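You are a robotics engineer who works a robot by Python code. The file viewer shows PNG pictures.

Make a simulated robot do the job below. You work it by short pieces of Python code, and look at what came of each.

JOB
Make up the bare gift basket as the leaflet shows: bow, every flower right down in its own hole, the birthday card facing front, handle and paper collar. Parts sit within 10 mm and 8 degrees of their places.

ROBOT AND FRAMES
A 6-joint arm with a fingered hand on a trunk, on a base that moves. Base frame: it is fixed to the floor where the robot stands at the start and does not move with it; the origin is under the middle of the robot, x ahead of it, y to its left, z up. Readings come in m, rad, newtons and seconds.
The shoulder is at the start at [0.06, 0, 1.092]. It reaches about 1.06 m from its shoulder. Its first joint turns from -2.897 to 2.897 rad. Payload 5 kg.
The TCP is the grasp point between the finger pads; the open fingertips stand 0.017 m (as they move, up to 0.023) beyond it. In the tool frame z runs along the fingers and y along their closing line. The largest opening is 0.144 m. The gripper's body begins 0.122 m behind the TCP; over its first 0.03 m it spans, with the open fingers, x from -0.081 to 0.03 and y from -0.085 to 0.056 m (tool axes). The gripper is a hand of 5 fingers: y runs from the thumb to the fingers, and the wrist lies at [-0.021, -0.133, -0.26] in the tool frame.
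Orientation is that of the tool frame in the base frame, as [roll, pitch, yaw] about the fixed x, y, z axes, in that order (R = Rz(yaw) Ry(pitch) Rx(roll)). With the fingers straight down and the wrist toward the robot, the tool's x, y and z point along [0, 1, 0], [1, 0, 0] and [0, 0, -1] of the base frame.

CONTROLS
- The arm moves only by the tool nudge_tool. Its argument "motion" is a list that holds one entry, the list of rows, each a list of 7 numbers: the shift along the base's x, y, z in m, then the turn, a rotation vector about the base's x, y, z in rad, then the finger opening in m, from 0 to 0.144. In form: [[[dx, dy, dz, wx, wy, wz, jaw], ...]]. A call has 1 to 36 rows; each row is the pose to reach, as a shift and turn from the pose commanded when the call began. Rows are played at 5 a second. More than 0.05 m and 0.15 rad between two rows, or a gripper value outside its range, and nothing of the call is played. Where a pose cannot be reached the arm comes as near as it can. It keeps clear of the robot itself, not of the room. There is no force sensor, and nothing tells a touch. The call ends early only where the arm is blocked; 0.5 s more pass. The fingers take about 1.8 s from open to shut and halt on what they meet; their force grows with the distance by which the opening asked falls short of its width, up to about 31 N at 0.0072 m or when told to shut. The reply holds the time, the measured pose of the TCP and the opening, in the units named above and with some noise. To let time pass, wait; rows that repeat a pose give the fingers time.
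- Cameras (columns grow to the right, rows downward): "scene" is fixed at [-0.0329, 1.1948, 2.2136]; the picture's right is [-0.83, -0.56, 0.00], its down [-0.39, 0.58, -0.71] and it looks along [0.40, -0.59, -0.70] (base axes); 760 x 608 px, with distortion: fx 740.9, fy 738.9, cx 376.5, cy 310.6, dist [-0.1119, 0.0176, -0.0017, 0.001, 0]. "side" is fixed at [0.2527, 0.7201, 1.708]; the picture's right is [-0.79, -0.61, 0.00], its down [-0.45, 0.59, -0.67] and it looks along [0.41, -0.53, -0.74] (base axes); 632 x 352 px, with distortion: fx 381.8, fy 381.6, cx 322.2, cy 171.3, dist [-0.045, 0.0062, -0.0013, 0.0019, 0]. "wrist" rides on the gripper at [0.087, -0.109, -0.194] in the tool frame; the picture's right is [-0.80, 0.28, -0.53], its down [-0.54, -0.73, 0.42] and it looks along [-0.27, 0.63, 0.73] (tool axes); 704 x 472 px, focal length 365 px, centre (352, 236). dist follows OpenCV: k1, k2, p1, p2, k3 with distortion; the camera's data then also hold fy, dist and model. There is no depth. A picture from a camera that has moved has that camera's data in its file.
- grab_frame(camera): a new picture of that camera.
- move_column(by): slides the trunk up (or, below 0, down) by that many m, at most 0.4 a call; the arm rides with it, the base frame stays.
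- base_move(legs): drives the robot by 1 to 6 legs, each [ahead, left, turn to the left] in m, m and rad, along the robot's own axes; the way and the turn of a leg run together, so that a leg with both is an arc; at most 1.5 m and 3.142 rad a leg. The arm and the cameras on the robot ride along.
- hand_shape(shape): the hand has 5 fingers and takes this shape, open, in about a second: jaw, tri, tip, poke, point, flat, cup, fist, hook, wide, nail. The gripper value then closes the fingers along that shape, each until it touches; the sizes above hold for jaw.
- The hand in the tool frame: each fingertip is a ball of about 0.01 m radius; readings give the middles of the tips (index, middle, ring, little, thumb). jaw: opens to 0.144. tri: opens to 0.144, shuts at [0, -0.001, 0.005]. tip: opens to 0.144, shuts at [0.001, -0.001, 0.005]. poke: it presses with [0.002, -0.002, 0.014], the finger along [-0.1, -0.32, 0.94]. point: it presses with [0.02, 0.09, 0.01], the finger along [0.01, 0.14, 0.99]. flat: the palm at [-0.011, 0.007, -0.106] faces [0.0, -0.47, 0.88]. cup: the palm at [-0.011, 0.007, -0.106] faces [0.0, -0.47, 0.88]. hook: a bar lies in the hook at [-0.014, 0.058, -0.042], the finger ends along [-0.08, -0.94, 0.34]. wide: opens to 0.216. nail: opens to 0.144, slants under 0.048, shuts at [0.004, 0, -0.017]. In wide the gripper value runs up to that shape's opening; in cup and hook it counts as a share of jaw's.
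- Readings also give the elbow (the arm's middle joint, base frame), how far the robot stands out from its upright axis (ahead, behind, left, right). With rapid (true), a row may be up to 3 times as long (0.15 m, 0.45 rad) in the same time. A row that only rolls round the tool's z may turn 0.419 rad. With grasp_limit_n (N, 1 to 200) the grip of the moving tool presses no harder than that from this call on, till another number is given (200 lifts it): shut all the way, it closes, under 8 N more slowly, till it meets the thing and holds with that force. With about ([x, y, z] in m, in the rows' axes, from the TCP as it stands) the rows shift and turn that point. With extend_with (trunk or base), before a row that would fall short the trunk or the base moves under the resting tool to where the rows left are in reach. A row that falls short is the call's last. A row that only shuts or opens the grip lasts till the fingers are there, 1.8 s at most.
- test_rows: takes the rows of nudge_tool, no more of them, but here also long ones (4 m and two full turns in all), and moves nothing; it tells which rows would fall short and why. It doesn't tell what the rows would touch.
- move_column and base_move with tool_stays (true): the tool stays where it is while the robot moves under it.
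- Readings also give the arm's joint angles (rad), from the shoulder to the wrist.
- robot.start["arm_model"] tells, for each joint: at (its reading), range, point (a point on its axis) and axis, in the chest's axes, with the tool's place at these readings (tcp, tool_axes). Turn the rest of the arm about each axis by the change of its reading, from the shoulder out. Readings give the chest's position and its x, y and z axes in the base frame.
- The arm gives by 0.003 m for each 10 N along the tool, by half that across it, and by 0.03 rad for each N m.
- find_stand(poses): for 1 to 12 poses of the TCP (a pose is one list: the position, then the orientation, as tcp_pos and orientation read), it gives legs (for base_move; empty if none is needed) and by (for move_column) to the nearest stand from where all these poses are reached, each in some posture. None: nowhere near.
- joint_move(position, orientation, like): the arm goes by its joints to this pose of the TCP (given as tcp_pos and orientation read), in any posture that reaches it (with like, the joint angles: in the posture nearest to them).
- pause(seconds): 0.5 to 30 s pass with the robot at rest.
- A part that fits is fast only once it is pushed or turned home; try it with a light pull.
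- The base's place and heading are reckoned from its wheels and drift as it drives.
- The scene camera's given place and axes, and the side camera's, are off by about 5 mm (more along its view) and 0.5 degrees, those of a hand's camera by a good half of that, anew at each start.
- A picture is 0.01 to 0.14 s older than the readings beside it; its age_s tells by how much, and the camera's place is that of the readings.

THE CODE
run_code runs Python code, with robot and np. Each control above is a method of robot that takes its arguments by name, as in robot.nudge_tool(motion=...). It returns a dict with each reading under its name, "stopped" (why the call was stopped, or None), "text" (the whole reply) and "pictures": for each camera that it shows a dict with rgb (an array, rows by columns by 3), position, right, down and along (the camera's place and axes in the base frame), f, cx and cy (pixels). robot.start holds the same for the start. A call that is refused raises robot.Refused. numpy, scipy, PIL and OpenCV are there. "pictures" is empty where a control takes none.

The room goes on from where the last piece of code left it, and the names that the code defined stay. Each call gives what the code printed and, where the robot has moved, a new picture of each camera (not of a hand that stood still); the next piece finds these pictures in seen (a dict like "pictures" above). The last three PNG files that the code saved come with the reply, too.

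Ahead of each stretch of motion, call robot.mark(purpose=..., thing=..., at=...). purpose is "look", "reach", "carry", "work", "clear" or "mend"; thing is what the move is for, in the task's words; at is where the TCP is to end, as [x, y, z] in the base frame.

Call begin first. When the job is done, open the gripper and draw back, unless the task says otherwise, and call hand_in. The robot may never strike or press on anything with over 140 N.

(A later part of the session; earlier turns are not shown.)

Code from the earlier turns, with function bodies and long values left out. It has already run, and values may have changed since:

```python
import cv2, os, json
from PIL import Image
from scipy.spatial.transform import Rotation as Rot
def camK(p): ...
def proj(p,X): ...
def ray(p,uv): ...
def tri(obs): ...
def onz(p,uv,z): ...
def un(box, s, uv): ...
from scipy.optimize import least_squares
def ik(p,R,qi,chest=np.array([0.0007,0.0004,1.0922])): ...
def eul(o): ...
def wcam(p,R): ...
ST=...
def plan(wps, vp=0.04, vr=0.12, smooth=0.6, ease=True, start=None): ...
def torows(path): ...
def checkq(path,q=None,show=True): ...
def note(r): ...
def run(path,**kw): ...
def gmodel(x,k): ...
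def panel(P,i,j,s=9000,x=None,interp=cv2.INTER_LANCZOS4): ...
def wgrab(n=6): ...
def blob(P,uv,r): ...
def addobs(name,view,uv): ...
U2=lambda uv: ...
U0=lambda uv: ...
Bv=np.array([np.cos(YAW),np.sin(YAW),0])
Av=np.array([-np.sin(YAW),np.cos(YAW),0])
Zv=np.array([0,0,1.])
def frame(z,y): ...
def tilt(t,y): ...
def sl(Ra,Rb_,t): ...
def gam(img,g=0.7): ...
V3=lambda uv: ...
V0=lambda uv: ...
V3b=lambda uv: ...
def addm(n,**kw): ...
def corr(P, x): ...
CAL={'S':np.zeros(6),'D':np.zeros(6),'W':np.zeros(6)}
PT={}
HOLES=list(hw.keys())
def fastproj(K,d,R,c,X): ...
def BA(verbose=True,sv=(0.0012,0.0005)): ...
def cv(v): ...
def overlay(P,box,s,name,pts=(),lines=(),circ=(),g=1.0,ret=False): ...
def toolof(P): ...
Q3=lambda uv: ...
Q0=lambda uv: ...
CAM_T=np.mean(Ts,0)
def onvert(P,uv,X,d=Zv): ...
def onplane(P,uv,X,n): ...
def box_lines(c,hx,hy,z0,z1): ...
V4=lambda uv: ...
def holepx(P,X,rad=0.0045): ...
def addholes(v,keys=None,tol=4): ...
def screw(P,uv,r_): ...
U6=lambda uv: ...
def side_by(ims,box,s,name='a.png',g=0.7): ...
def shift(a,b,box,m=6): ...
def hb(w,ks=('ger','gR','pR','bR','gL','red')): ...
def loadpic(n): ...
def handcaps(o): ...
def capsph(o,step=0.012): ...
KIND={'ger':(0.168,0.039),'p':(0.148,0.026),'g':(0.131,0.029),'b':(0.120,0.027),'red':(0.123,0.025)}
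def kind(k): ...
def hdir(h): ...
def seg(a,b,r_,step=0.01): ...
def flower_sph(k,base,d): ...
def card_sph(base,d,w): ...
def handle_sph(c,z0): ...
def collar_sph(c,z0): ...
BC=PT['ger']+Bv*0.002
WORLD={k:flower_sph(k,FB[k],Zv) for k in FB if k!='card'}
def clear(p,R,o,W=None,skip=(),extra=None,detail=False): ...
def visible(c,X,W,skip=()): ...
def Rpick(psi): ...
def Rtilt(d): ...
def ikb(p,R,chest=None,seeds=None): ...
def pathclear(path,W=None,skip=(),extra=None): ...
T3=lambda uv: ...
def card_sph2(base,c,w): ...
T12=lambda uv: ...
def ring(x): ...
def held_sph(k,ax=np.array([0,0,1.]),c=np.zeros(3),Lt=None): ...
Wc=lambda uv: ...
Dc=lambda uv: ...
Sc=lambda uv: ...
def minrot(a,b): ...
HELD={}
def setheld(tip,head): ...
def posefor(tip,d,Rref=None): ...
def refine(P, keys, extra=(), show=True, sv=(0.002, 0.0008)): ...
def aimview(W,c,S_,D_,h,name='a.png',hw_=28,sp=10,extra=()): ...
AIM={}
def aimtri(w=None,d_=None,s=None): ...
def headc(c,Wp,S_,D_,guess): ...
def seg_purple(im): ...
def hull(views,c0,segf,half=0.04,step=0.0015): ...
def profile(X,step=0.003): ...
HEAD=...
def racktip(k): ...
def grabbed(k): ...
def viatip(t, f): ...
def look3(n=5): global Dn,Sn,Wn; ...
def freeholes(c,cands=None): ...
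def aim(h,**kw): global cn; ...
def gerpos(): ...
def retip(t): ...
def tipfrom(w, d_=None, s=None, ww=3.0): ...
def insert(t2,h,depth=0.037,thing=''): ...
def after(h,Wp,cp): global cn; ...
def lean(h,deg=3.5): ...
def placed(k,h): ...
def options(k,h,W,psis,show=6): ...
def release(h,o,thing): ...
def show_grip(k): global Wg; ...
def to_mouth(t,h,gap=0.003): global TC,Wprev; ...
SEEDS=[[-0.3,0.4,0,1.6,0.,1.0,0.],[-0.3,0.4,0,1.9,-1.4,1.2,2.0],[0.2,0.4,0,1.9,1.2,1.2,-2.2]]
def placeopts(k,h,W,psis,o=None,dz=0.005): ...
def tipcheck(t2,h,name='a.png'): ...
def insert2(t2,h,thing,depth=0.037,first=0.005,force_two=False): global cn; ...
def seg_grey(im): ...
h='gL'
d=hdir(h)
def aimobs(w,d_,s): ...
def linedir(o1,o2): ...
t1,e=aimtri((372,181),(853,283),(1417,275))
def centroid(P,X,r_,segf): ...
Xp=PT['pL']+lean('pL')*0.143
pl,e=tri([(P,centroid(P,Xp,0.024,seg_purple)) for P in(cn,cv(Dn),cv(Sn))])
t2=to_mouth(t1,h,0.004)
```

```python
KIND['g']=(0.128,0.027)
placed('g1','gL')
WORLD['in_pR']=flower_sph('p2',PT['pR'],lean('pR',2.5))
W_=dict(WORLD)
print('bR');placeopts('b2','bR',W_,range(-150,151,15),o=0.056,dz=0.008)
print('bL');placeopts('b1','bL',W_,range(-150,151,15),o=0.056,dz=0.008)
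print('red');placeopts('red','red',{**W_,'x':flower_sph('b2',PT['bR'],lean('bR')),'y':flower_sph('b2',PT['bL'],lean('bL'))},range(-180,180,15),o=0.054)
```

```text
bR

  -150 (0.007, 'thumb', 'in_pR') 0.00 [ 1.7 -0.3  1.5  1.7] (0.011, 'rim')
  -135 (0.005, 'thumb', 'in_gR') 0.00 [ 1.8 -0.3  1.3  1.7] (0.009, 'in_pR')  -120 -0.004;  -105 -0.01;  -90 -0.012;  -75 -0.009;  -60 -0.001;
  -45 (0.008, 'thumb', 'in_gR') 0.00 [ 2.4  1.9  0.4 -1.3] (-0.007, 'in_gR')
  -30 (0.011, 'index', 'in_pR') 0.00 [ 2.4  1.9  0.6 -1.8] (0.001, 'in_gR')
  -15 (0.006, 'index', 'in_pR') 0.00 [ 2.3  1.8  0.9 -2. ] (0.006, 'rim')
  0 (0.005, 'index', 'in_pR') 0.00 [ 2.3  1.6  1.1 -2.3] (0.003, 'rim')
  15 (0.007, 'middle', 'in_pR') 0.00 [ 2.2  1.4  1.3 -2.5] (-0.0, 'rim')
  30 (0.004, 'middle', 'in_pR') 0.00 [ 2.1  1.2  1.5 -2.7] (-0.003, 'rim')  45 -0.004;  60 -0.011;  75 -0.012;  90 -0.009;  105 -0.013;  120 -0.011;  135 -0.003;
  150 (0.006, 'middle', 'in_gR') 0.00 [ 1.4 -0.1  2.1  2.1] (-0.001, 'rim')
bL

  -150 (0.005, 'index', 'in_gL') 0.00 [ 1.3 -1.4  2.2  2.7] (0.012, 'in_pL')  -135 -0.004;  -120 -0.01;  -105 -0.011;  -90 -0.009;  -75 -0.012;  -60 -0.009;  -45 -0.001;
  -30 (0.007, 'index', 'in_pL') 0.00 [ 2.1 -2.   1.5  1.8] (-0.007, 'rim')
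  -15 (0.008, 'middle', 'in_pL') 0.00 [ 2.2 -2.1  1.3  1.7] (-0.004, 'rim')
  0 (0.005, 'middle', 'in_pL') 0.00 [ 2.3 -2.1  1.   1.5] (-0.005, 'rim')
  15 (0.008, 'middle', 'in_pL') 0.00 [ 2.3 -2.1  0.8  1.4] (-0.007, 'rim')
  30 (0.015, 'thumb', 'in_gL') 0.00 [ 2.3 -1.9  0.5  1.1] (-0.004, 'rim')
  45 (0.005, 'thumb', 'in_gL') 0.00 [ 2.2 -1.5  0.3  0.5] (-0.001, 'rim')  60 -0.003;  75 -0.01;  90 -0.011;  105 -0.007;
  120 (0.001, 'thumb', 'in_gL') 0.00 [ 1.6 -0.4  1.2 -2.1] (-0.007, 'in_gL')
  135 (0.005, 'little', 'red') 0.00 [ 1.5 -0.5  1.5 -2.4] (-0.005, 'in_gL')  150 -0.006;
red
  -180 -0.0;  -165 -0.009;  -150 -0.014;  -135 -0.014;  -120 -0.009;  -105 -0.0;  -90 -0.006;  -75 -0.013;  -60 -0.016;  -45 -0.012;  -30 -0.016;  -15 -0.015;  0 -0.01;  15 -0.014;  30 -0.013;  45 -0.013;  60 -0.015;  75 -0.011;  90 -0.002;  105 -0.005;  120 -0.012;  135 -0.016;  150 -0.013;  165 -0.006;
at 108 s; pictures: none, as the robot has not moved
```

```python
def Rrel(al,be): return Rot.from_euler('yx',[be,al],degrees=True).as_matrix()
def optplace(k,h,W,o,dz,lean_deg=1.5,show=8,psis=range(-180,180,10)):
    L_,r_=kind(k);d=lean(h,lean_deg);res=[]
    for psi in psis:
        for be in(-30,-15,0,15,30):
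            for al in(-10,0,10):
                Rq=Rtilt(d)@Rpick(psi)@Rrel(al,be);c=PT[h]+d*L_+(d-hdir(h))*0.017;pq=c-Rq[:,2]*dz
                b=clear(pq,Rq,o,W,skip=(k,))
                if b[0]>-0.001:res.append((b,psi,be,al,pq,Rq))
    out=[]
    for b,psi,be,al,pq,Rq in res:
        v=visible(pq+d*0.04+Rq@CAM_T,PT[h],W,skip=(k,));u=proj(wcam(pq+d*0.04,Rq),PT[h])[0]
        if v[0]>0.003 and u[0]<300 and 15<u[1]<455:out.append((b,psi,be,al,pq,Rq,v,u))
    out.sort(key=lambda a:-a[0][0]+0.00006*abs(a[2])+0.0002*abs(a[3]));n=0
    for b,psi,be,al,pq,Rq,v,u in out[:40]:
        q2,e2=ikb(pq,Rq,seeds=SEEDS);q4,e4=ik(pq+0.06*d,Rq,q2,ST['chest'])
        if max(e2,e4)<0.002 or n<2:
            print(' psi',psi,'be',be,'al',al,b,'%.2f'%max(e2,e4),np.round(q2[3:],1),v,np.round(u));n+=1
        if n>=show:break
print('bR');optplace('b2','bR',W_,0.056,0.008)
print('bL');optplace('b1','bL',W_,0.056,0.008)
W3_={**W_,'x':flower_sph('b2',PT['bR'],lean('bR')),'y':flower_sph('b2',PT['bL'],lean('bL'))}
print('red');optplace('red','red',W3_,0.053,0.005)
```

```text
bR
 psi -30 be 15 al 0 (0.017, 'index', 'in_pR') 0.00 [ 2.4  1.8  1.1 -1.9] (0.004, 'rim') [296. 377.]
 psi -40 be 15 al 0 (0.016, 'thumb', 'in_gR') 0.00 [ 2.4  1.9  0.9 -1.7] (0.006, 'rim') [296. 377.]
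 psi -40 be 0 al 10 (0.017, 'thumb', 'in_gR') 0.00 [ 2.2  1.4  0.6 -1.1] (0.004, 'in_gR') [271. 334.]
 psi -30 be 0 al -10 (0.017, 'index', 'in_pR') 0.00 [ 2.5  2.4  0.8 -2.2] (0.007, 'in_gR') [246. 387.]
 psi -30 be 0 al 0 (0.015, 'index', 'in_pR') 0.00 [ 2.4  1.9  0.7 -1.8] (0.004, 'in_gR') [259. 360.]
 psi 160 be 15 al 0 (0.015, 'ring', 'in_gR') 0.00 [ 1.4 -0.2  1.9  2.3] (0.004, 'rim') [297. 378.]
 psi -30 be 0 al 10 (0.014, 'index', 'in_pR') 0.00 [ 2.2  1.4  0.7 -1.4] (0.005, 'in_gR') [271. 334.]
 psi -40 be 15 al -10 (0.014, 'thumb', 'in_gR') 0.00 [ 2.5  2.3  1.  -2.1] (0.006, 'rim') [285. 405.]
bL
 psi -170 be -15 al 0 (0.017, 'thumb', 'in_pL') 0.00 [ 1.3 -0.9  2.   2.9] (0.009, 'in_pL') [223. 339.]
 psi -170 be -15 al 10 (0.019, 'index', 'in_gL') 0.00 [ 1.5 -0.9  1.7  3. ] (0.016, 'in_gL') [238. 313.]
 psi -170 be -30 al 10 (0.017, 'index', 'in_gL') 0.00 [ 1.6 -0.7  1.6  2.7] (0.015, 'in_gL') [207. 289.]
 psi -170 be -30 al 0 (0.014, 'thumb', 'in_pL') 0.00 [ 1.4 -0.7  1.9  2.6] (0.013, 'in_pL') [189. 315.]
 psi -180 be -30 al 10 (0.015, 'thumb', 'in_pL') 0.00 [ 1.6 -0.6  1.5  2.9] (0.004, 'in_gL') [207. 289.]
 psi -180 be -30 al 0 (0.011, 'thumb', 'in_pL') 0.00 [ 1.5 -0.6  1.7  2.8] (0.013, 'in_gL') [189. 315.]
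 psi -160 be -15 al 10 (0.012, 'index', 'in_gL') 0.00 [ 1.5 -1.   1.8  2.9] (0.013, 'in_pL') [238. 313.]
 psi -150 be 0 al 0 (0.008, 'index', 'in_gL') 0.00 [ 1.3 -1.4  2.2  2.7] (0.012, 'rim') [259. 360.]
red
 psi -100 be 15 al 0 (0.005, 'index', 'in_gR') 0.00 [ 2.4  2.  -1.2  0.9] (0.009, 'in_gL') [297. 377.]
 psi -100 be 15 al -10 (0.006, 'thumb', 'in_gL') 0.00 [ 2.3  2.2 -1.4  1. ] (0.006, 'in_gL') [287. 405.]
 psi -110 be 0 al 10 (0.003, 'thumb', 'in_gL') 0.00 [ 2.4 -1.3  0.8  3. ] (0.004, 'in_gL') [273. 333.]
 psi -180 be 15 al 0 (0.001, 'thumb', 'in_gL') 0.00 [ 2.  -0.6  1.2 -2.9] (0.007, 'in_gR') [298. 378.]
 psi -110 be 15 al 0 (0.001, 'thumb', 'in_gL') 0.00 [ 2.4  2.2 -1.2  0.9] (0.005, 'in_gL') [297. 377.]
 psi 100 be 15 al 0 (0.001, 'thumb', 'in_gR') 0.00 [ 2.1  0.5  1.1 -2.9] (0.004, 'rim') [298. 377.]
 psi -110 be -30 al 10 (0.003, 'thumb', 'in_gL') 0.00 [ 2.  -0.8  1.2  1.9] (0.006, 'in_gL') [208. 288.]
 psi -90 be 15 al -10 (0.002, 'index', 'in_gR') 0.00 [ 2.4  2.1 -1.4  1. ] (0.006, 'rim') [287. 405.]
at 108 s; pictures: none, as the robot has not moved
```

```python
t=np.linspace(0,2*np.pi,60)[:,None]
def ringl(r_,z): return BC+r_*(Av*np.cos(t)+Bv*np.sin(t))+Zv*z
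a=overlay(cv('W2'),(160,140,350,335),4,'',lines=[ringl(0.081,0.017),ringl(0.0735,0.019)],ret=True);b=overlay(cn,(170,225,360,420),4,'',lines=[ringl(0.081,0.017),ringl(0.0735,0.019)],ret=True)
Image.fromarray(np.hstack([a,b])).save('a.png')
def optplace2(k,h,W,o,dz,psis,bes,als,lean_deg=1.0,show=8,minc=0.004):
    L_,r_=kind(k);d=lean(h,lean_deg);out=[]
    for psi in psis:
        for be in bes:
            for al in als:
                Rq=Rtilt(d)@Rpick(psi)@Rrel(al,be);c=PT[h]+d*L_+(d-hdir(h))*0.017;pq=c-Rq[:,2]*dz
                b=clear(pq,Rq,o,W,skip=(k,))
                if b[0]<minc:continue
                v=visible(pq+d*0.04+Rq@CAM_T,PT[h],W,skip=(k,));u=proj(wcam(pq+d*0.04,Rq),PT[h])[0]
                if u[0]<302:out.append((min(b[0],0.014)+2*min(v[0],0.005)-0.00004*abs(be)-0.0001*abs(al),b,psi,be,al,pq,Rq,v,u))
    out.sort(key=lambda a:-a[0]);n=0
    for s,b,psi,be,al,pq,Rq,v,u in out[:show]:
        q2,e2=ikb(pq,Rq,seeds=SEEDS);q4,e4=ik(pq+0.06*d,Rq,q2,ST['chest'])
        print(' psi',psi,'be',be,'al',al,b,'%.2f'%max(e2,e4),np.round(q2[3:],1),v,np.round(u))
print('bL');optplace2('b1','bL',W_,0.056,0.008,range(-50,70,10),range(-40,21,10),(-10,0,10,20))
```

```text
bL
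 psi 0 be -20 al -10 (0.014, 'middle', 'in_pL') 0.00 [ 2.2 -2.4  1.6  1.4] (0.002, 'rim') [197. 359.]
 psi -10 be -30 al -10 (0.01, 'palm1', 'red') 0.00 [ 2.  -2.3  2.   1.2] (0.004, 'rim') [173. 343.]
 psi 0 be -30 al -10 (0.008, 'palm1', 'red') 0.00 [ 2.1 -2.4  1.8  1.2] (0.005, 'rim') [173. 343.]
 psi -20 be -30 al -10 (0.011, 'thenar', 'red') 0.00 [ 1.8 -2.3  2.1  1.2] (0.003, 'rim') [173. 343.]
 psi -10 be -20 al -10 (0.014, 'middle', 'in_pL') 0.00 [ 2.1 -2.3  1.8  1.4] (0.001, 'rim') [197. 359.]
 psi 30 be 20 al -10 (0.014, 'thumb', 'in_gL') 0.00 [ 2.3  2.3  0.2 -3. ] (0.001, 'rim') [300. 411.]
 psi 10 be -20 al -10 (0.015, 'index2', 'red') 0.00 [ 2.3 -2.4  1.5  1.4] (0.0, 'rim') [197. 359.]
 psi 40 be 20 al -10 (0.008, 'thumb', 'in_gL') 0.00 [ 2.2  1.   0.2 -1.8] (0.003, 'rim') [300. 411.]
at 108 s; pictures: a.png
```

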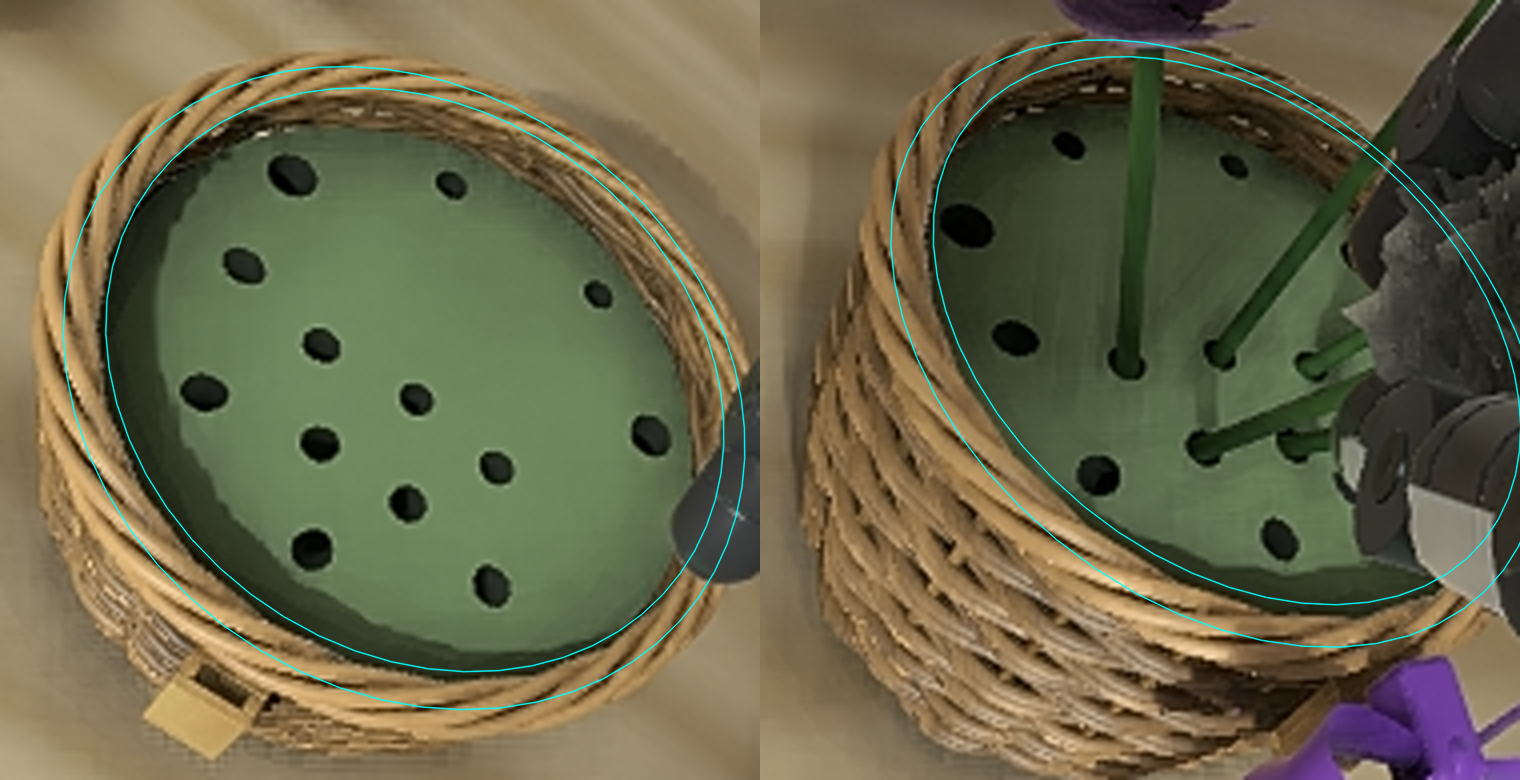

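```python
WORLD['rim']=[[*(BC+0.082*(Av*np.cos(t)+Bv*np.sin(t))+Zv*0.0125),0.0072] for t in np.linspace(0,2*np.pi,70)]
W_=dict(WORLD)
print('bR');optplace2('b2','bR',W_,0.056,0.008,range(-50,21,10),(0,10),(0,),show=6)
print('bL');optplace2('b1','bL',W_,0.056,0.008,range(-30,50,10),(-10,0,10),(-10,0),show=8)
W3_={**W_,'x':flower_sph('b2',PT['bR'],lean('bR')),'y':flower_sph('b2',PT['bL'],lean('bL'))};del W3_['red']
print('red');optplace2('red','red',W3_,0.052,0.005,list(range(-115,-75,5))+list(range(80,111,5)),(-10,0,10,15),(0,),lean_deg=2,minc=0.0,show=8)
```

```text
bR
 psi -40 be 10 al 0 (0.014, 'thumb', 'in_gR') 0.00 [ 2.4  1.9  0.8 -1.7] (0.009, 'in_gR') [284. 372.]
 psi -30 be 10 al 0 (0.015, 'index', 'in_pR') 0.00 [ 2.4  1.8  0.9 -1.8] (0.011, 'rim') [284. 372.]
 psi -30 be 0 al 0 (0.014, 'index', 'in_pR') 0.00 [ 2.4  1.9  0.7 -1.8] (0.003, 'in_gR') [259. 360.]
 psi -20 be 10 al 0 (0.01, 'index', 'in_pR') 0.00 [ 2.3  1.7  1.1 -2. ] (0.009, 'rim') [284. 372.]
 psi -20 be 0 al 0 (0.009, 'index', 'in_pR') 0.00 [ 2.4  1.8  0.8 -2. ] (0.01, 'in_gR') [259. 360.]
 psi 10 be 0 al 0 (0.009, 'index', 'in_pR') 0.00 [ 2.2  1.5  1.3 -2.5] (0.005, 'rim') [259. 360.]
bL
 psi 30 be 10 al 0 (0.017, 'thumb', 'in_gL') 0.00 [ 2.2 -1.7  0.3  1. ] (0.003, 'rim') [284. 372.]
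 psi 40 be 10 al 0 (0.01, 'thumb', 'in_gL') 0.00 [ 2.2 -1.   0.3  0.2] (0.004, 'rim') [284. 372.]
 psi 30 be 10 al -10 (0.015, 'thumb', 'in_gL') 0.00 [ 2.4 -2.7  0.3  2. ] (0.002, 'rim') [273. 400.]
 psi 20 be 10 al 0 (0.012, 'middle', 'in_pL') 0.00 [ 2.3 -2.   0.5  1.4] (0.002, 'rim') [284. 372.]
 psi 40 be 10 al -10 (0.008, 'thumb', 'in_gL') 0.02 [ 2.3 -2.9  0.1  2.1] (0.004, 'rim') [273. 400.]
 psi 30 be 0 al 0 (0.017, 'thumb', 'in_gL') 0.00 [ 2.3 -1.9  0.6  1.1] (-0.0, 'rim') [259. 360.]
 psi 40 be 0 al 0 (0.011, 'thumb', 'in_gL') 0.00 [ 2.2 -1.7  0.4  0.8] (0.001, 'rim') [259. 360.]
 psi 20 be 10 al -10 (0.014, 'middle', 'in_pL') 0.00 [ 2.4 -2.7  0.5  2. ] (0.0, 'rim') [273. 400.]
red
 psi -100 be 15 al 0 (0.006, 'index', 'in_gR') 0.00 [ 2.4  2.  -1.2  1. ] (0.01, 'in_gL') [297. 377.]
 psi -105 be 15 al 0 (0.005, 'thumb', 'in_gL') 0.00 [ 2.4  2.1 -1.2  1. ] (0.008, 'in_gL') [297. 377.]
 psi -100 be 10 al 0 (0.006, 'index', 'in_gR') 0.00 [ 2.4  2.1 -1.2  0.8] (0.004, 'in_gL') [284. 371.]
 psi -95 be 10 al 0 (0.003, 'index', 'in_gR') 0.00 [ 2.4  2.  -1.2  0.8] (0.007, 'in_gL') [284. 371.]
 psi -95 be 15 al 0 (0.003, 'index', 'in_gR') 0.00 [ 2.5  1.9 -1.2  1. ] (0.012, 'rim') [297. 377.]
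 psi 95 be 15 al 0 (0.005, 'middle', 'in_gL') 0.00 [ 2.1  0.6  1.1 -2.9] (0.004, 'bow') [298. 378.]
 psi 100 be 15 al 0 (0.003, 'thumb', 'in_gR') 0.00 [ 2.1  0.5  1.1 -2.9] (0.005, 'bow') [298. 378.]
 psi -110 be 15 al 0 (0.002, 'thumb', 'in_gL') 0.00 [ 2.4  2.2 -1.2  0.9] (0.006, 'in_gL') [297. 377.]
at 108 s; pictures: none, as the robot has not moved
```

```python
k='b2';Rp=Rpick(30)@Rrel(0,5);pg=HEAD[k]-Rp[:,2]*0.008;d=hdir('gL');yb=-ST['R'][:,1]
st=(ST['p'],ST['R'],0.044)
path=plan([(ST['p']+0.010*d+0.003*yb,None,0.056,0.008),(ST['p']+0.062*d+0.006*yb,None,0.060,0.025),([0.585,0.17,1.065],sl(ST['R'],Rp,0.45),0.066),(pg+[-0.015,-0.02,0.075],sl(ST['R'],Rp,0.97),0.07),(pg+[0,0,0.035],Rp,0.07,0.03),(pg,Rp,0.07,0.02)],smooth=0.45,start=st,vp=0.046,vr=0.13)
Q=checkq(path);out=pathclear(path,skip=(k,'in_gL'));print([(a[0],a[2]) for a in out]);print([round(p[2],3) for p in path[:5]])
assert min(a[0] for a in out)>0.003
release('gL',0.044,'carnation')
robot.mark(purpose='reach',thing='blue flower',at=list(pg))
r=run(path+[(pg,Rp,0.012)],grasp_limit_n=7);show_grip(k)
```

```text
n 17 maxerr 0.0000 maxstep 0.29 min|q5| 0.44 end [-0.51  0.41  0.    1.71  0.09  0.44 -0.26]
min clearance (0.002, 'little', 'card') row 15 of 17
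[(0.007, 'in_ger'), (0.013, 'in_ger'), (0.02, 'in_ger'), (0.029, 'in_ger'), (0.036, 'in_pL'), (0.045, 'in_pL'), (0.058, 'in_pL'), (0.077, 'in_pL'), (0.068, 'card'), (0.052, 'card'), (0.041, 'card'), (0.035, 'card'), (0.033, 'card'), (0.017, 'card'), (0.006, 'card'), (0.002, 'card'), (0.002, 'card')]
[0.048, 0.055, 0.058, 0.06, 0.061]
Traceback (most recent call last):
  File "code81", line 6, in <module>
    assert min(a[0] for a in out)>0.003
           ^^^^^^^^^^^^^^^^^^^^^^^^^^^^
AssertionError
at 108 s; pictures: none, as the robot has not moved
```

```python
for psi in(-20,-10,0,10):
    R_=Rpick(psi)@Rrel(0,5);print(psi,clear(HEAD[k]-R_[:,2]*0.008,R_,0.07,skip=(k,)))
Rp=Rpick(-10)@Rrel(0,5);pg=HEAD[k]-Rp[:,2]*0.008
path=plan([(ST['p']+0.010*d+0.003*yb,None,0.056,0.008),(ST['p']+0.062*d+0.006*yb,None,0.060,0.025),([0.585,0.19,1.06],sl(ST['R'],Rp,0.5),0.066),(pg+[-0.018,-0.01,0.07],sl(ST['R'],Rp,0.97),0.07),(pg+[0,0,0.035],Rp,0.07,0.03),(pg,Rp,0.07,0.02)],smooth=0.45,start=st,vp=0.046,vr=0.13)
Q=checkq(path);out=pathclear(path,skip=(k,'in_gL'));print([(a[0],a[2]) for a in out])
assert min(a[0] for a in out)>0.003 and min(a[0] for a in out[3:])>0.012
release('gL',0.044,'carnation')
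robot.mark(purpose='reach',thing='blue flower',at=list(pg))
r=run(path+[(pg,Rp,0.012)],grasp_limit_n=7);show_grip(k)
```

```text
-20 (0.029, 'middle2', 'card')
-10 (0.03, 'middle2', 'card')
0 (0.025, 'ring', 'card')
10 (0.015, 'little', 'card')
n 15 maxerr 0.0000 maxstep 0.14 min|q5| 0.77 end [-0.69  0.44  0.    1.67 -0.93  0.77  1.2 ]
min clearance (0.007, 'index2', 'in_ger') row 0 of 15
[(0.007, 'in_ger'), (0.012, 'in_ger'), (0.019, 'in_ger'), (0.03, 'in_ger'), (0.037, 'in_pL'), (0.055, 'in_pL'), (0.075, 'red'), (0.063, 'card'), (0.049, 'card'), (0.042, 'card'), (0.033, 'card'), (0.026, 'card'), (0.024, 'card'), (0.027, 'card'), (0.03, 'card')]
t 109.3 stop None tcp [0.6317 0.0357 0.9751] err mm [-0.7 -1.6  1.4] rot deg [-0.14  0.05 -0.1 ] open 0.0435 q [-0.35  0.14  0.    2.24 -1.81  0.88  2.01]
t 114.2 stop None tcp [0.6316 0.3762 0.9623] err mm [ 0.4  0.5 -0.7] rot deg [ 0.01  0.15 -0.29] open 0.0442 q [-0.69  0.44  0.    1.67 -0.93  0.77  1.2 ]
[[0.0123, 0.0323, 0.0062], [-0.011, 0.0318, 0.0055], [-0.0344, -0.0087, -0.0855], [-0.051, -0.0098, -0.0949], [0.0, -0.033, 0.0039]]
at 114 s; pictures: scene, wrist, side, a.png
```

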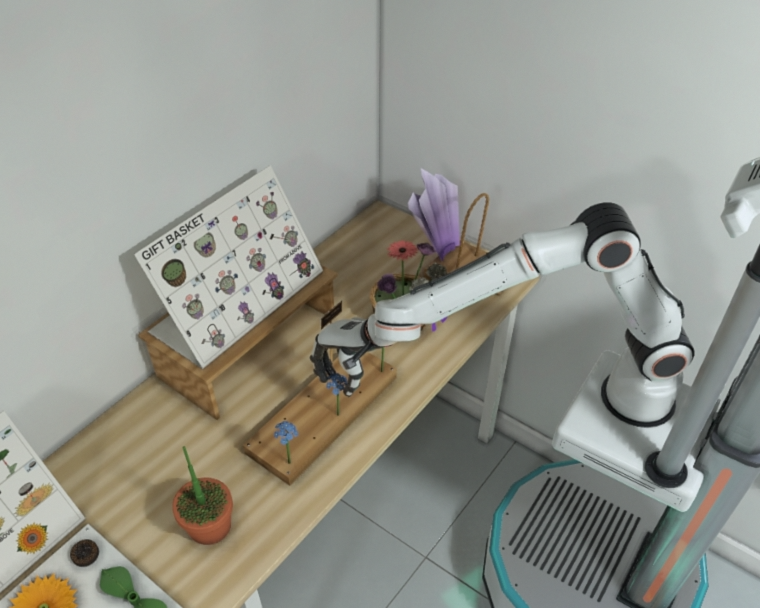

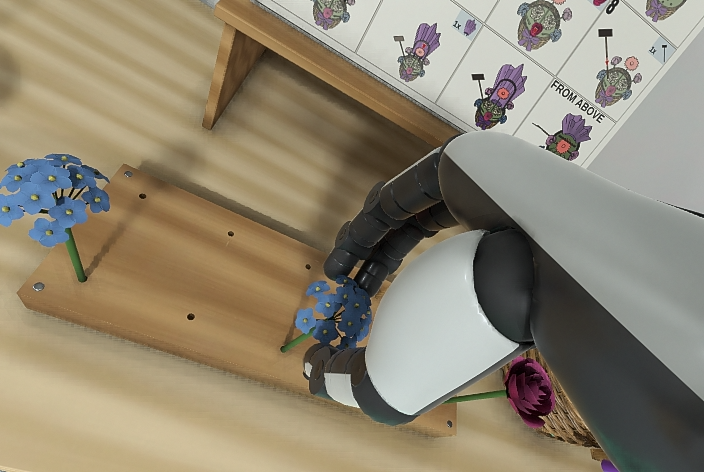

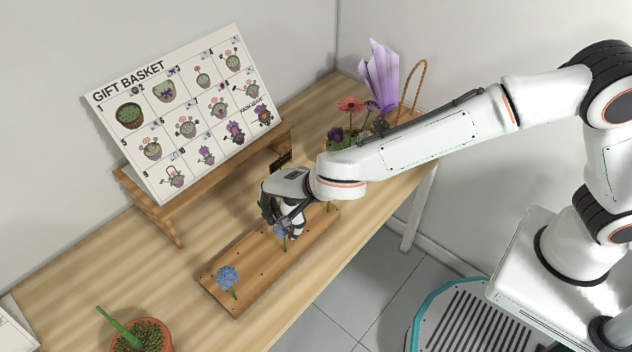

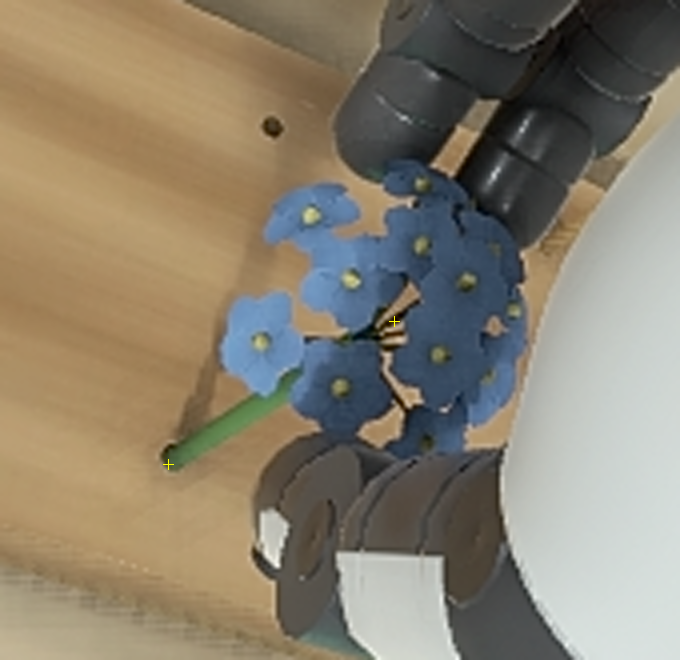

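```python
ex=grabbed('b2');h='bL';d=hdir(h)
ph,Rh=posefor(PT[h]+0.012*d,d,Rtilt(d)@Rpick(30)@Rrel(0,5))
path=plan([(ST['p']+[-0.001,0,0.04],None,None,0.016),viatip([0.615,0.33,0.91],0.15),viatip([0.615,0.22,1.0],0.6),viatip([0.628,0.12,0.975],0.95),(ph+0.05*d,Rh,None),(ph,Rh,None,0.018)],smooth=0.5,vp=0.042)
Q=checkq(path);out=pathclear(path,extra=ex);print([(a[0],a[2]) for a in out]);print(np.round(Q[:,4:].T,2))
```

```text
in hand: tip [-0.0139  0.0066  0.1587] head [0.    0.    0.008] len 0.1514
n 17 maxerr 0.0000 maxstep 0.12 min|q5| 0.53 end [-0.46  0.03  0.    2.19 -1.42  0.53  0.68]
min clearance (0.006, 'held', 'rim') row 15 of 17
[(0.031, 'card'), (0.033, 'card'), (0.036, 'card'), (0.042, 'card'), (0.063, 'card'), (0.076, 'red'), (0.043, 'red'), (0.021, 'red'), (0.015, 'red'), (0.017, 'red'), (0.038, 'red'), (0.044, 'in_gL'), (0.035, 'in_gL'), (0.019, 'rim'), (0.007, 'rim'), (0.006, 'rim'), (0.006, 'rim')]
[[-0.93 -0.93 -0.91 -0.9  -0.9  -0.91 -0.94 -0.97 -1.   -1.03 -1.06 -1.11 -1.17 -1.23 -1.3  -1.34 -1.39 -1.42]
 [ 0.77  0.78  0.81  0.84  0.89  0.95  0.99  1.02  1.04  1.03  0.97  0.89  0.8   0.7   0.62  0.58  0.54  0.53]
 [ 1.2   1.18  1.14  1.09  1.    0.88  0.76  0.64  0.52  0.42  0.38  0.36  0.37  0.45  0.53  0.59  0.65  0.68]]
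at 114 s; pictures: none, as the robot has not moved
```

```python
def upn(d): n=Zv-d*d[2];return n/np.linalg.norm(n)
ph=ph+0.003*upn(d)
path=plan([(ST['p']+[-0.001,0,0.04],None,None,0.016),viatip([0.615,0.33,0.91],0.15),viatip([0.615,0.22,1.003],0.6),viatip([0.628,0.12,0.978],0.95),(ph+0.05*d+0.004*upn(d),Rh,None),(ph,Rh,None,0.018)],smooth=0.5,vp=0.042)
out=pathclear(path,extra=ex)
t=robot.test_rows(motion=[torows(path)])['text'];assert t.startswith('every row')
robot.mark(purpose='carry',thing='blue flower',at=list(posefor(PT[h]-0.035*d,d,Rh)[0]))
r=run(path);print(r['fingertips']);look3();aim(h);print(shift(Wg,Wn,(325,295,360,335)))
```

```text
min clearance (0.009, 'held', 'rim') row 16 of 17
t 118.0 stop None tcp [0.6088 0.1309 1.01  ] err mm [1.1 0.8 1.3] rot deg [-0.16  0.37 -0.16] open 0.0427 q [-0.45  0.03  0.    2.17 -1.38  0.53  0.63]
[[0.0123, 0.0315, 0.0063], [-0.0116, 0.0304, 0.0054], [-0.0365, -0.006, -0.0929], [-0.0523, -0.0079, -0.1008], [0.0002, -0.0336, 0.0042]]
['card', 'bR', 'rsFR']
refine 3 of 3 [-3.6 -0.4 -1.6 -0.  -0.7  0.5] res [0.6 0.3 0. ]
(array([-4.75 ,  1.375]), 0.68)
at 118 s; pictures: scene, wrist, side, a.png
```

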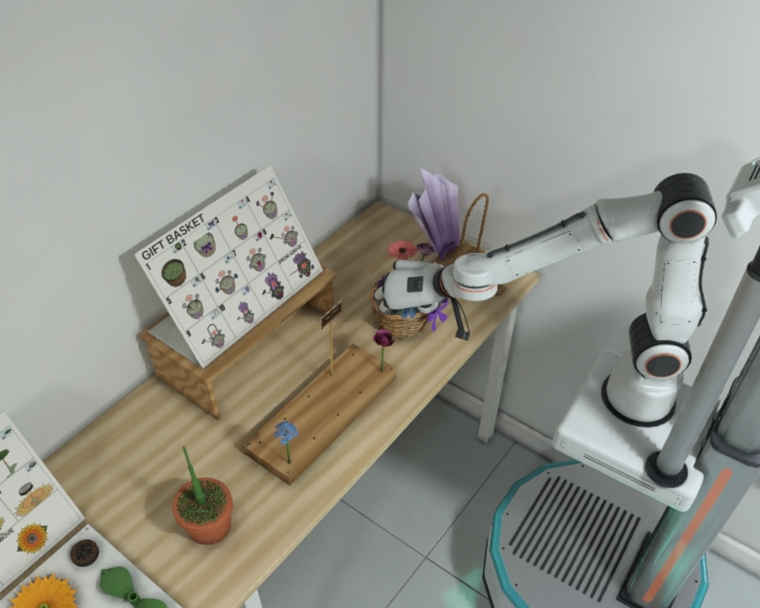

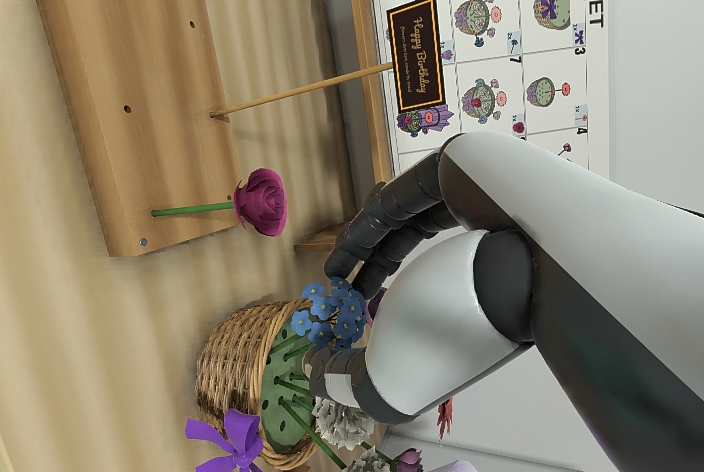

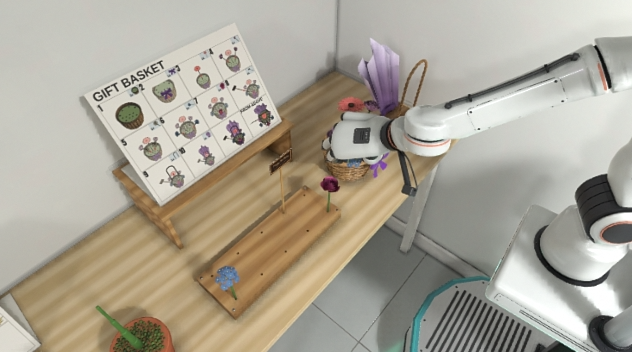

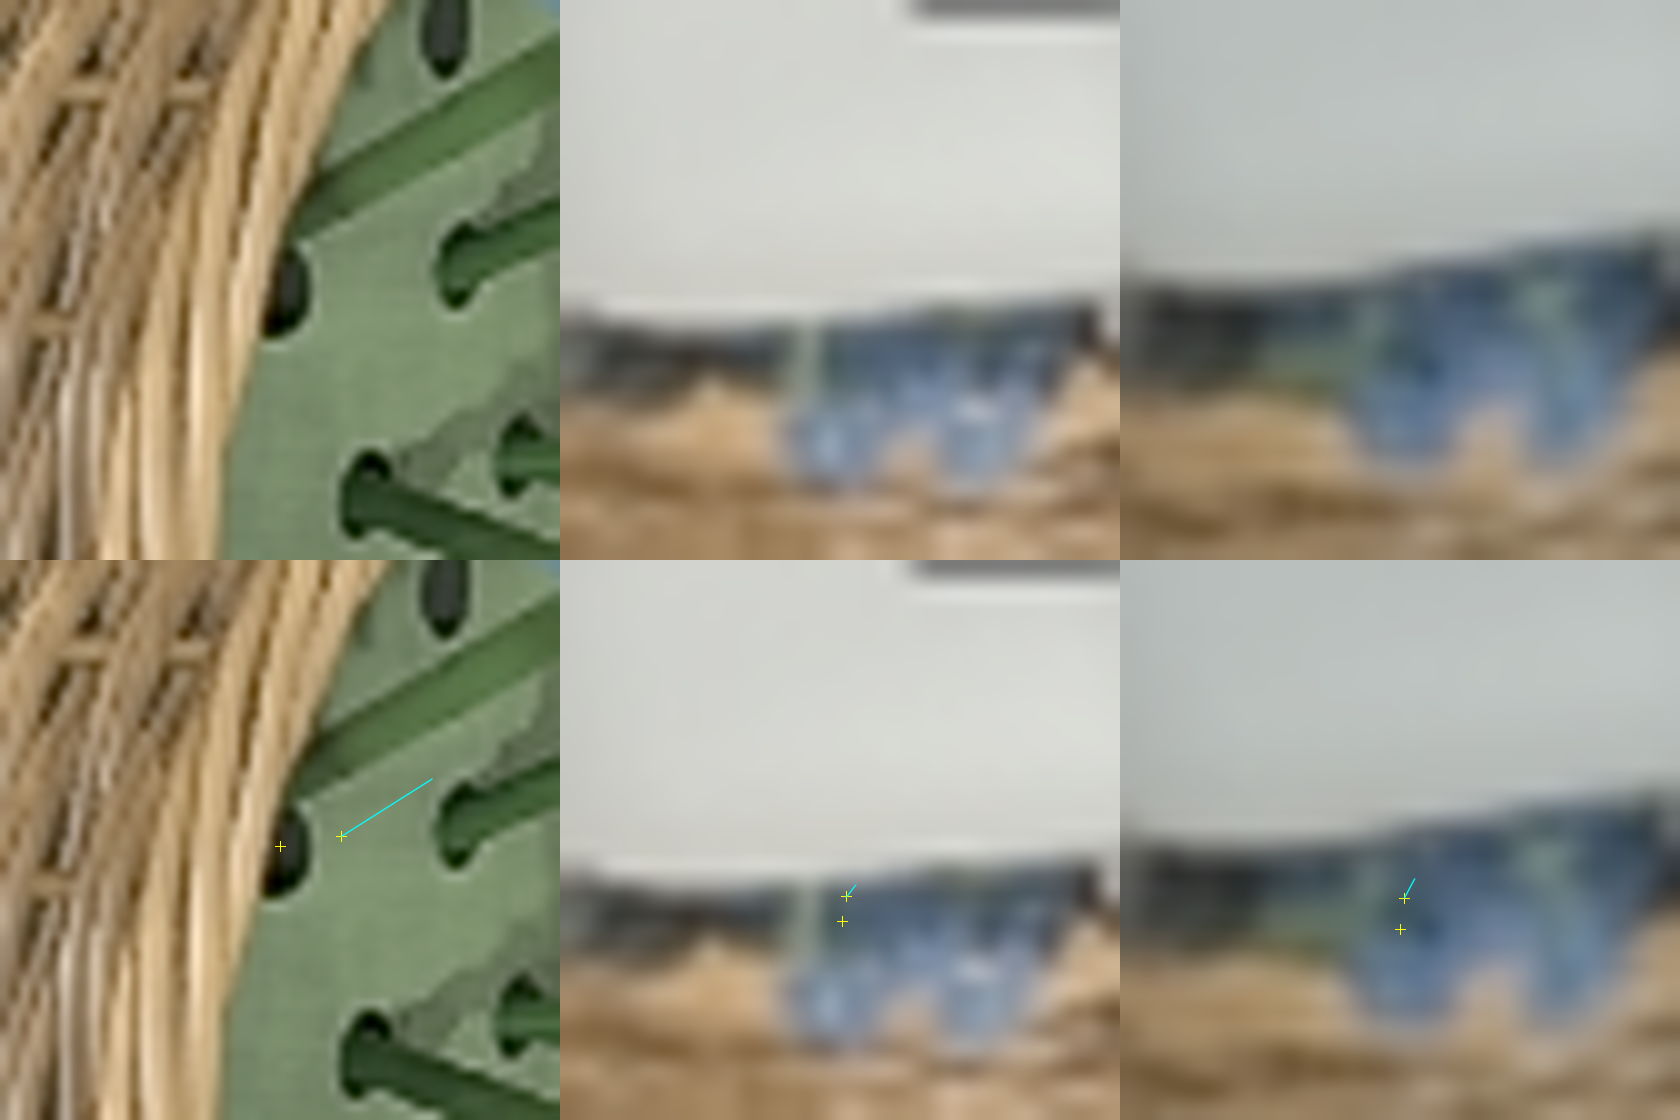

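```python
side_by([Wg,Wn],(250,265,385,390),6)
```

```text
at 118 s; pictures: a.png
```

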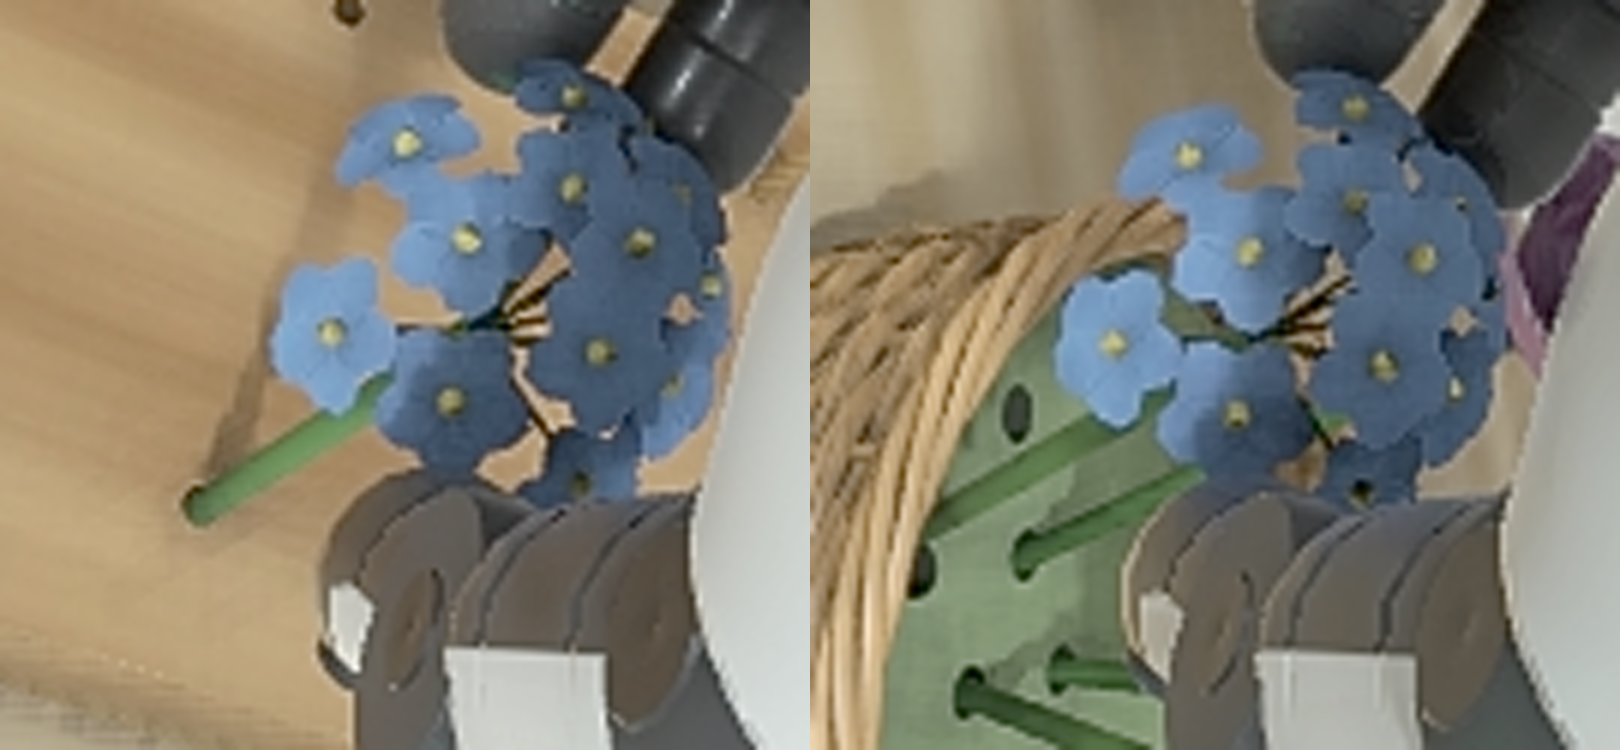

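```python
K,dd,Rc,cc=camK(cn)
hd=ST['p']+ST['R']@HELD['head'];dep=Rc[2]@(hd-cc);hd2=hd+Rc.T@np.array([-4.6*dep/365,1.8*dep/365,0.0005])
def onsphere(P,uv,c0,L_):
    c,v=ray(P,uv);b=(c0-c)@v;q=b*b-((c0-c)@(c0-c)-L_**2);return c+v*(b+np.sqrt(q))
t1=onsphere(cn,un(AIM['W'][0],10,(283,227)),hd2,0.1514);print(t1-PT[h],(t1-PT[h])@d)
setheld(t1,hd2)
pa,Ra=posefor(PT[h]+0.011*d+0.003*upn(d),d)
Wprev=Wn
r=run(plan([(pa,Ra,None,0.005)],smooth=0.35));look3();aim(h,name='b.png');os.remove('b.png')
print(shift(Wprev,Wn,(305,295,360,335)))
def wview(h,name='a.png',half=42,s=9,pts=()):
    u=np.round(proj(cn,PT[h])[0]).astype(int);box=(u[0]-half,u[1]-half,u[0]+half,u[1]+half);AIM['W']=(box,s,cn);tipw=ST['p']+ST['R']@HELD['tip']
    a=overlay(cn,box,s,'',g=0.7,ret=True);b=overlay(cn,box,s,'',pts=[PT[k] for k in HOLES]+[tipw,*pts],lines=[np.array([tipw,tipw+ST['R']@HELD['ax']*0.06])],g=0.7,ret=True);Image.fromarray(np.hstack([a,b])).save(name)
wview(h)
```

```text
[-0.0029  0.0092  0.0052] 0.00993475083027001
in hand: tip [-0.0072  0.009   0.1612] head [ 0.0016 -0.0014  0.0105] len 0.1514
t 119.2 stop None tcp [0.6086 0.1316 1.011 ] err mm [-0.7  0.9  0.3] rot deg [0.03 0.06 0.16] open 0.0427 q [-0.48  0.05  0.    2.16 -1.42  0.59  0.63]
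['card', 'bR', 'rsFR']
refine 3 of 3 [-1.8  1.  -0.8 -0.8 -0.2  0. ] res [1.6 0.7 0.1]
(array([0., 0.]), 0.93)
at 119 s; pictures: scene, wrist, side, a.png
```

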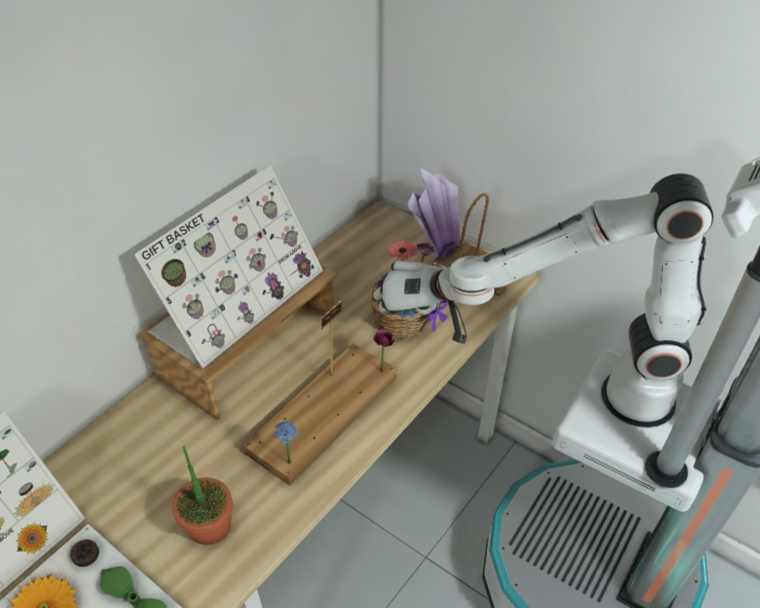

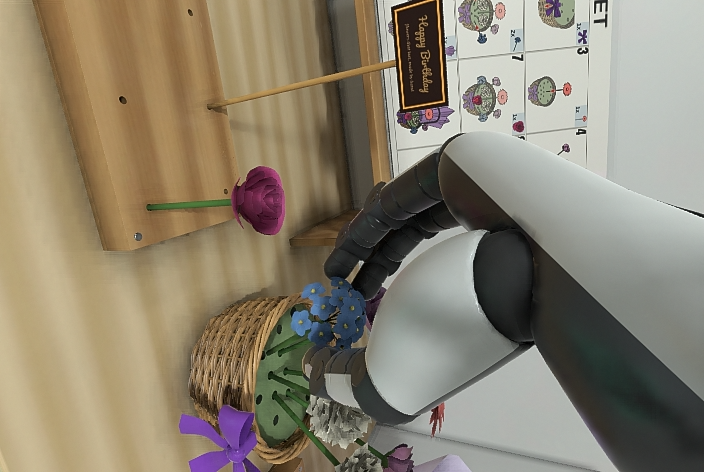

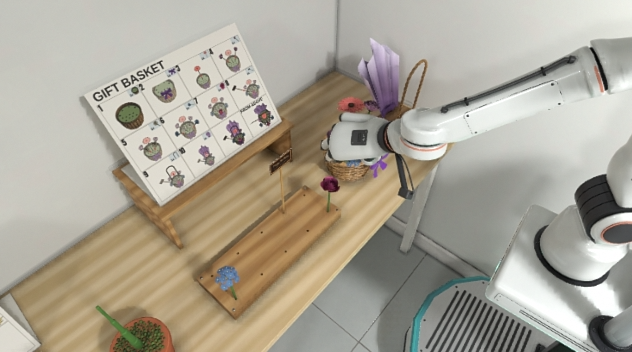

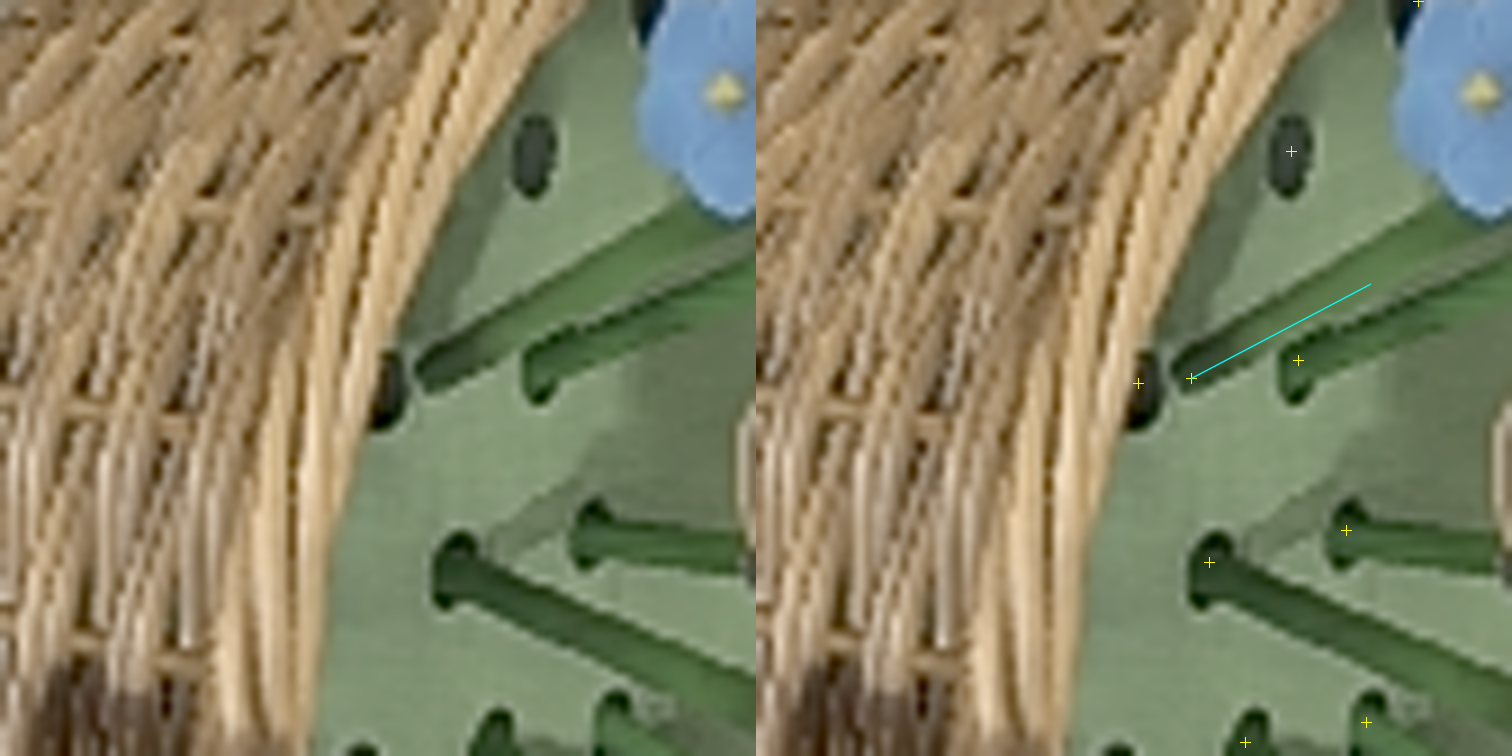

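```python
ZF=PT['ger'][2]
sh=onz(cv('W15'),Wc((608,727)),ZF);Ld=sh-np.array([0.7072,-0.0026,0.9026]);Ld/=-Ld[2];print('light',Ld)
def hole_outline(k,sc=1.0):
    r_=(0.0056 if k[0]=='h' else 0.0042)*sc;d=hdir(k) if k[0] not in 'hc' or k=='card' else Zv;o=PT[k]-PT['ger'];o[2]=0;o=o/(np.linalg.norm(o)+1e-9) if k!='ger' else Av
    t=np.linspace(0,2*np.pi,24)[:,None];return PT[k]+r_*(o*np.cos(t)/d[2]+np.cross(Zv,o)*np.sin(t))
def blob2(P,c,k):
    g=cv2.resize(P['rgb'][:,:,1].astype(np.float32),None,fx=4,fy=4,interpolation=cv2.INTER_LINEAR);u0=proj(c,PT[k])[0];off=np.zeros(2)
    for it in range(4):
        ms=[]
        for sc in(1.45,2.0,0.6):
            m=np.zeros(g.shape,np.uint8);cv2.fillPoly(m,[np.round((proj(c,hole_outline(k,sc))+off+0.5)*4-0.5).astype(np.int32)],1);ms.append(m>0)
        bg=np.median(g[ms[1]&~ms[0]]);hi=np.percentile(g[ms[2]],85);th=(bg+hi)/2
        ys,xs=np.nonzero(ms[0]&(g<th));u=(np.array([xs.mean(),ys.mean()])+0.5)/4-0.5;off=u-u0
    return u
def refine(P,keys,manual={},show=True,sv=(0.002,0.001)):
    c=cv(P);X=[];U=[];S_=[];nm=[]
    for k in keys:
        if k in manual:continue
        u=proj(c,PT[k])[0]
        try:b=blob2(P,c,k) if k in HOLES else screw(P,u,holepx(c,PT[k],0.004)[1]+1)
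        except Exception:continue
        if np.linalg.norm(b-u)<3.5:X.append(PT[k]);U.append(b);S_.append(0.25 if k in HOLES else 0.6);nm.append(k)
    for k,b in manual.items():X.append(PT[k]);U.append(b);S_.append(0.25);nm.append(k)
    X=np.array(X);U=np.array(U);S_=np.array(S_)[:,None]
    f=lambda e:np.r_[((proj(corr(P,CAL['W']+e),X)-U)/S_).ravel(),e[:3]/sv[0],e[3:]/sv[1]]
    r=least_squares(f,np.zeros(6),loss='soft_l1',x_scale=0.001)
    if show:print('refine',np.round(r.x*1000,1),dict(zip(nm,np.round(np.abs(r.fun[:-6]).reshape(-1,2).max(1)*S_[:,0],1).tolist())))
    return corr(P,CAL['W']+r.x)
def wpx(uv): return np.array(un(AIM['W'][0],AIM['W'][1],uv))
cn=refine(Wn,['card','bR','red','rsFR'],{'bL':wpx((384,392)),'gL':wpx((456,571)),'ger':wpx((591,535)),'pL':wpx((544,364))})
hd=ST['p']+ST['R']@HELD['head'];ims=[];box=AIM['W'][0]
for L_ in(0.1514,0.1464):
    t1=onsphere(cn,wpx((437,374)),hd,L_);ax=(hd-t1)/L_;print(L_,t1-PT[h],(t1-PT[h])@d)
    S_=np.array([x+Ld*(x[2]-ZF) for x in(t1,t1+0.04*ax)])
    ims.append(overlay(cn,(box[0]+25,box[1]+5,box[2]-10,box[3]-25),15,'',lines=[S_,hole_outline(h),hole_outline('card')],pts=[S_[0]],g=0.7,ret=True))
Image.fromarray(np.hstack(ims)).save('a.png')
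```

```text
light [ 1.1269 -0.4524 -1.    ]
refine [-1.4  0.4 -1.1 -1.3 -0.7  0.9] {'card': 1.9, 'bR': 0.1, 'red': 0.3, 'rsFR': 0.5, 'bL': 0.3, 'gL': 0.3, 'ger': 0.1, 'pL': 0.2}
0.1514 [-0.0021  0.0048  0.0101] 0.01100366830892725
0.1464 [-0.0054  0.0074  0.0132] 0.016006919686736367
at 119 s; pictures: a.png
```

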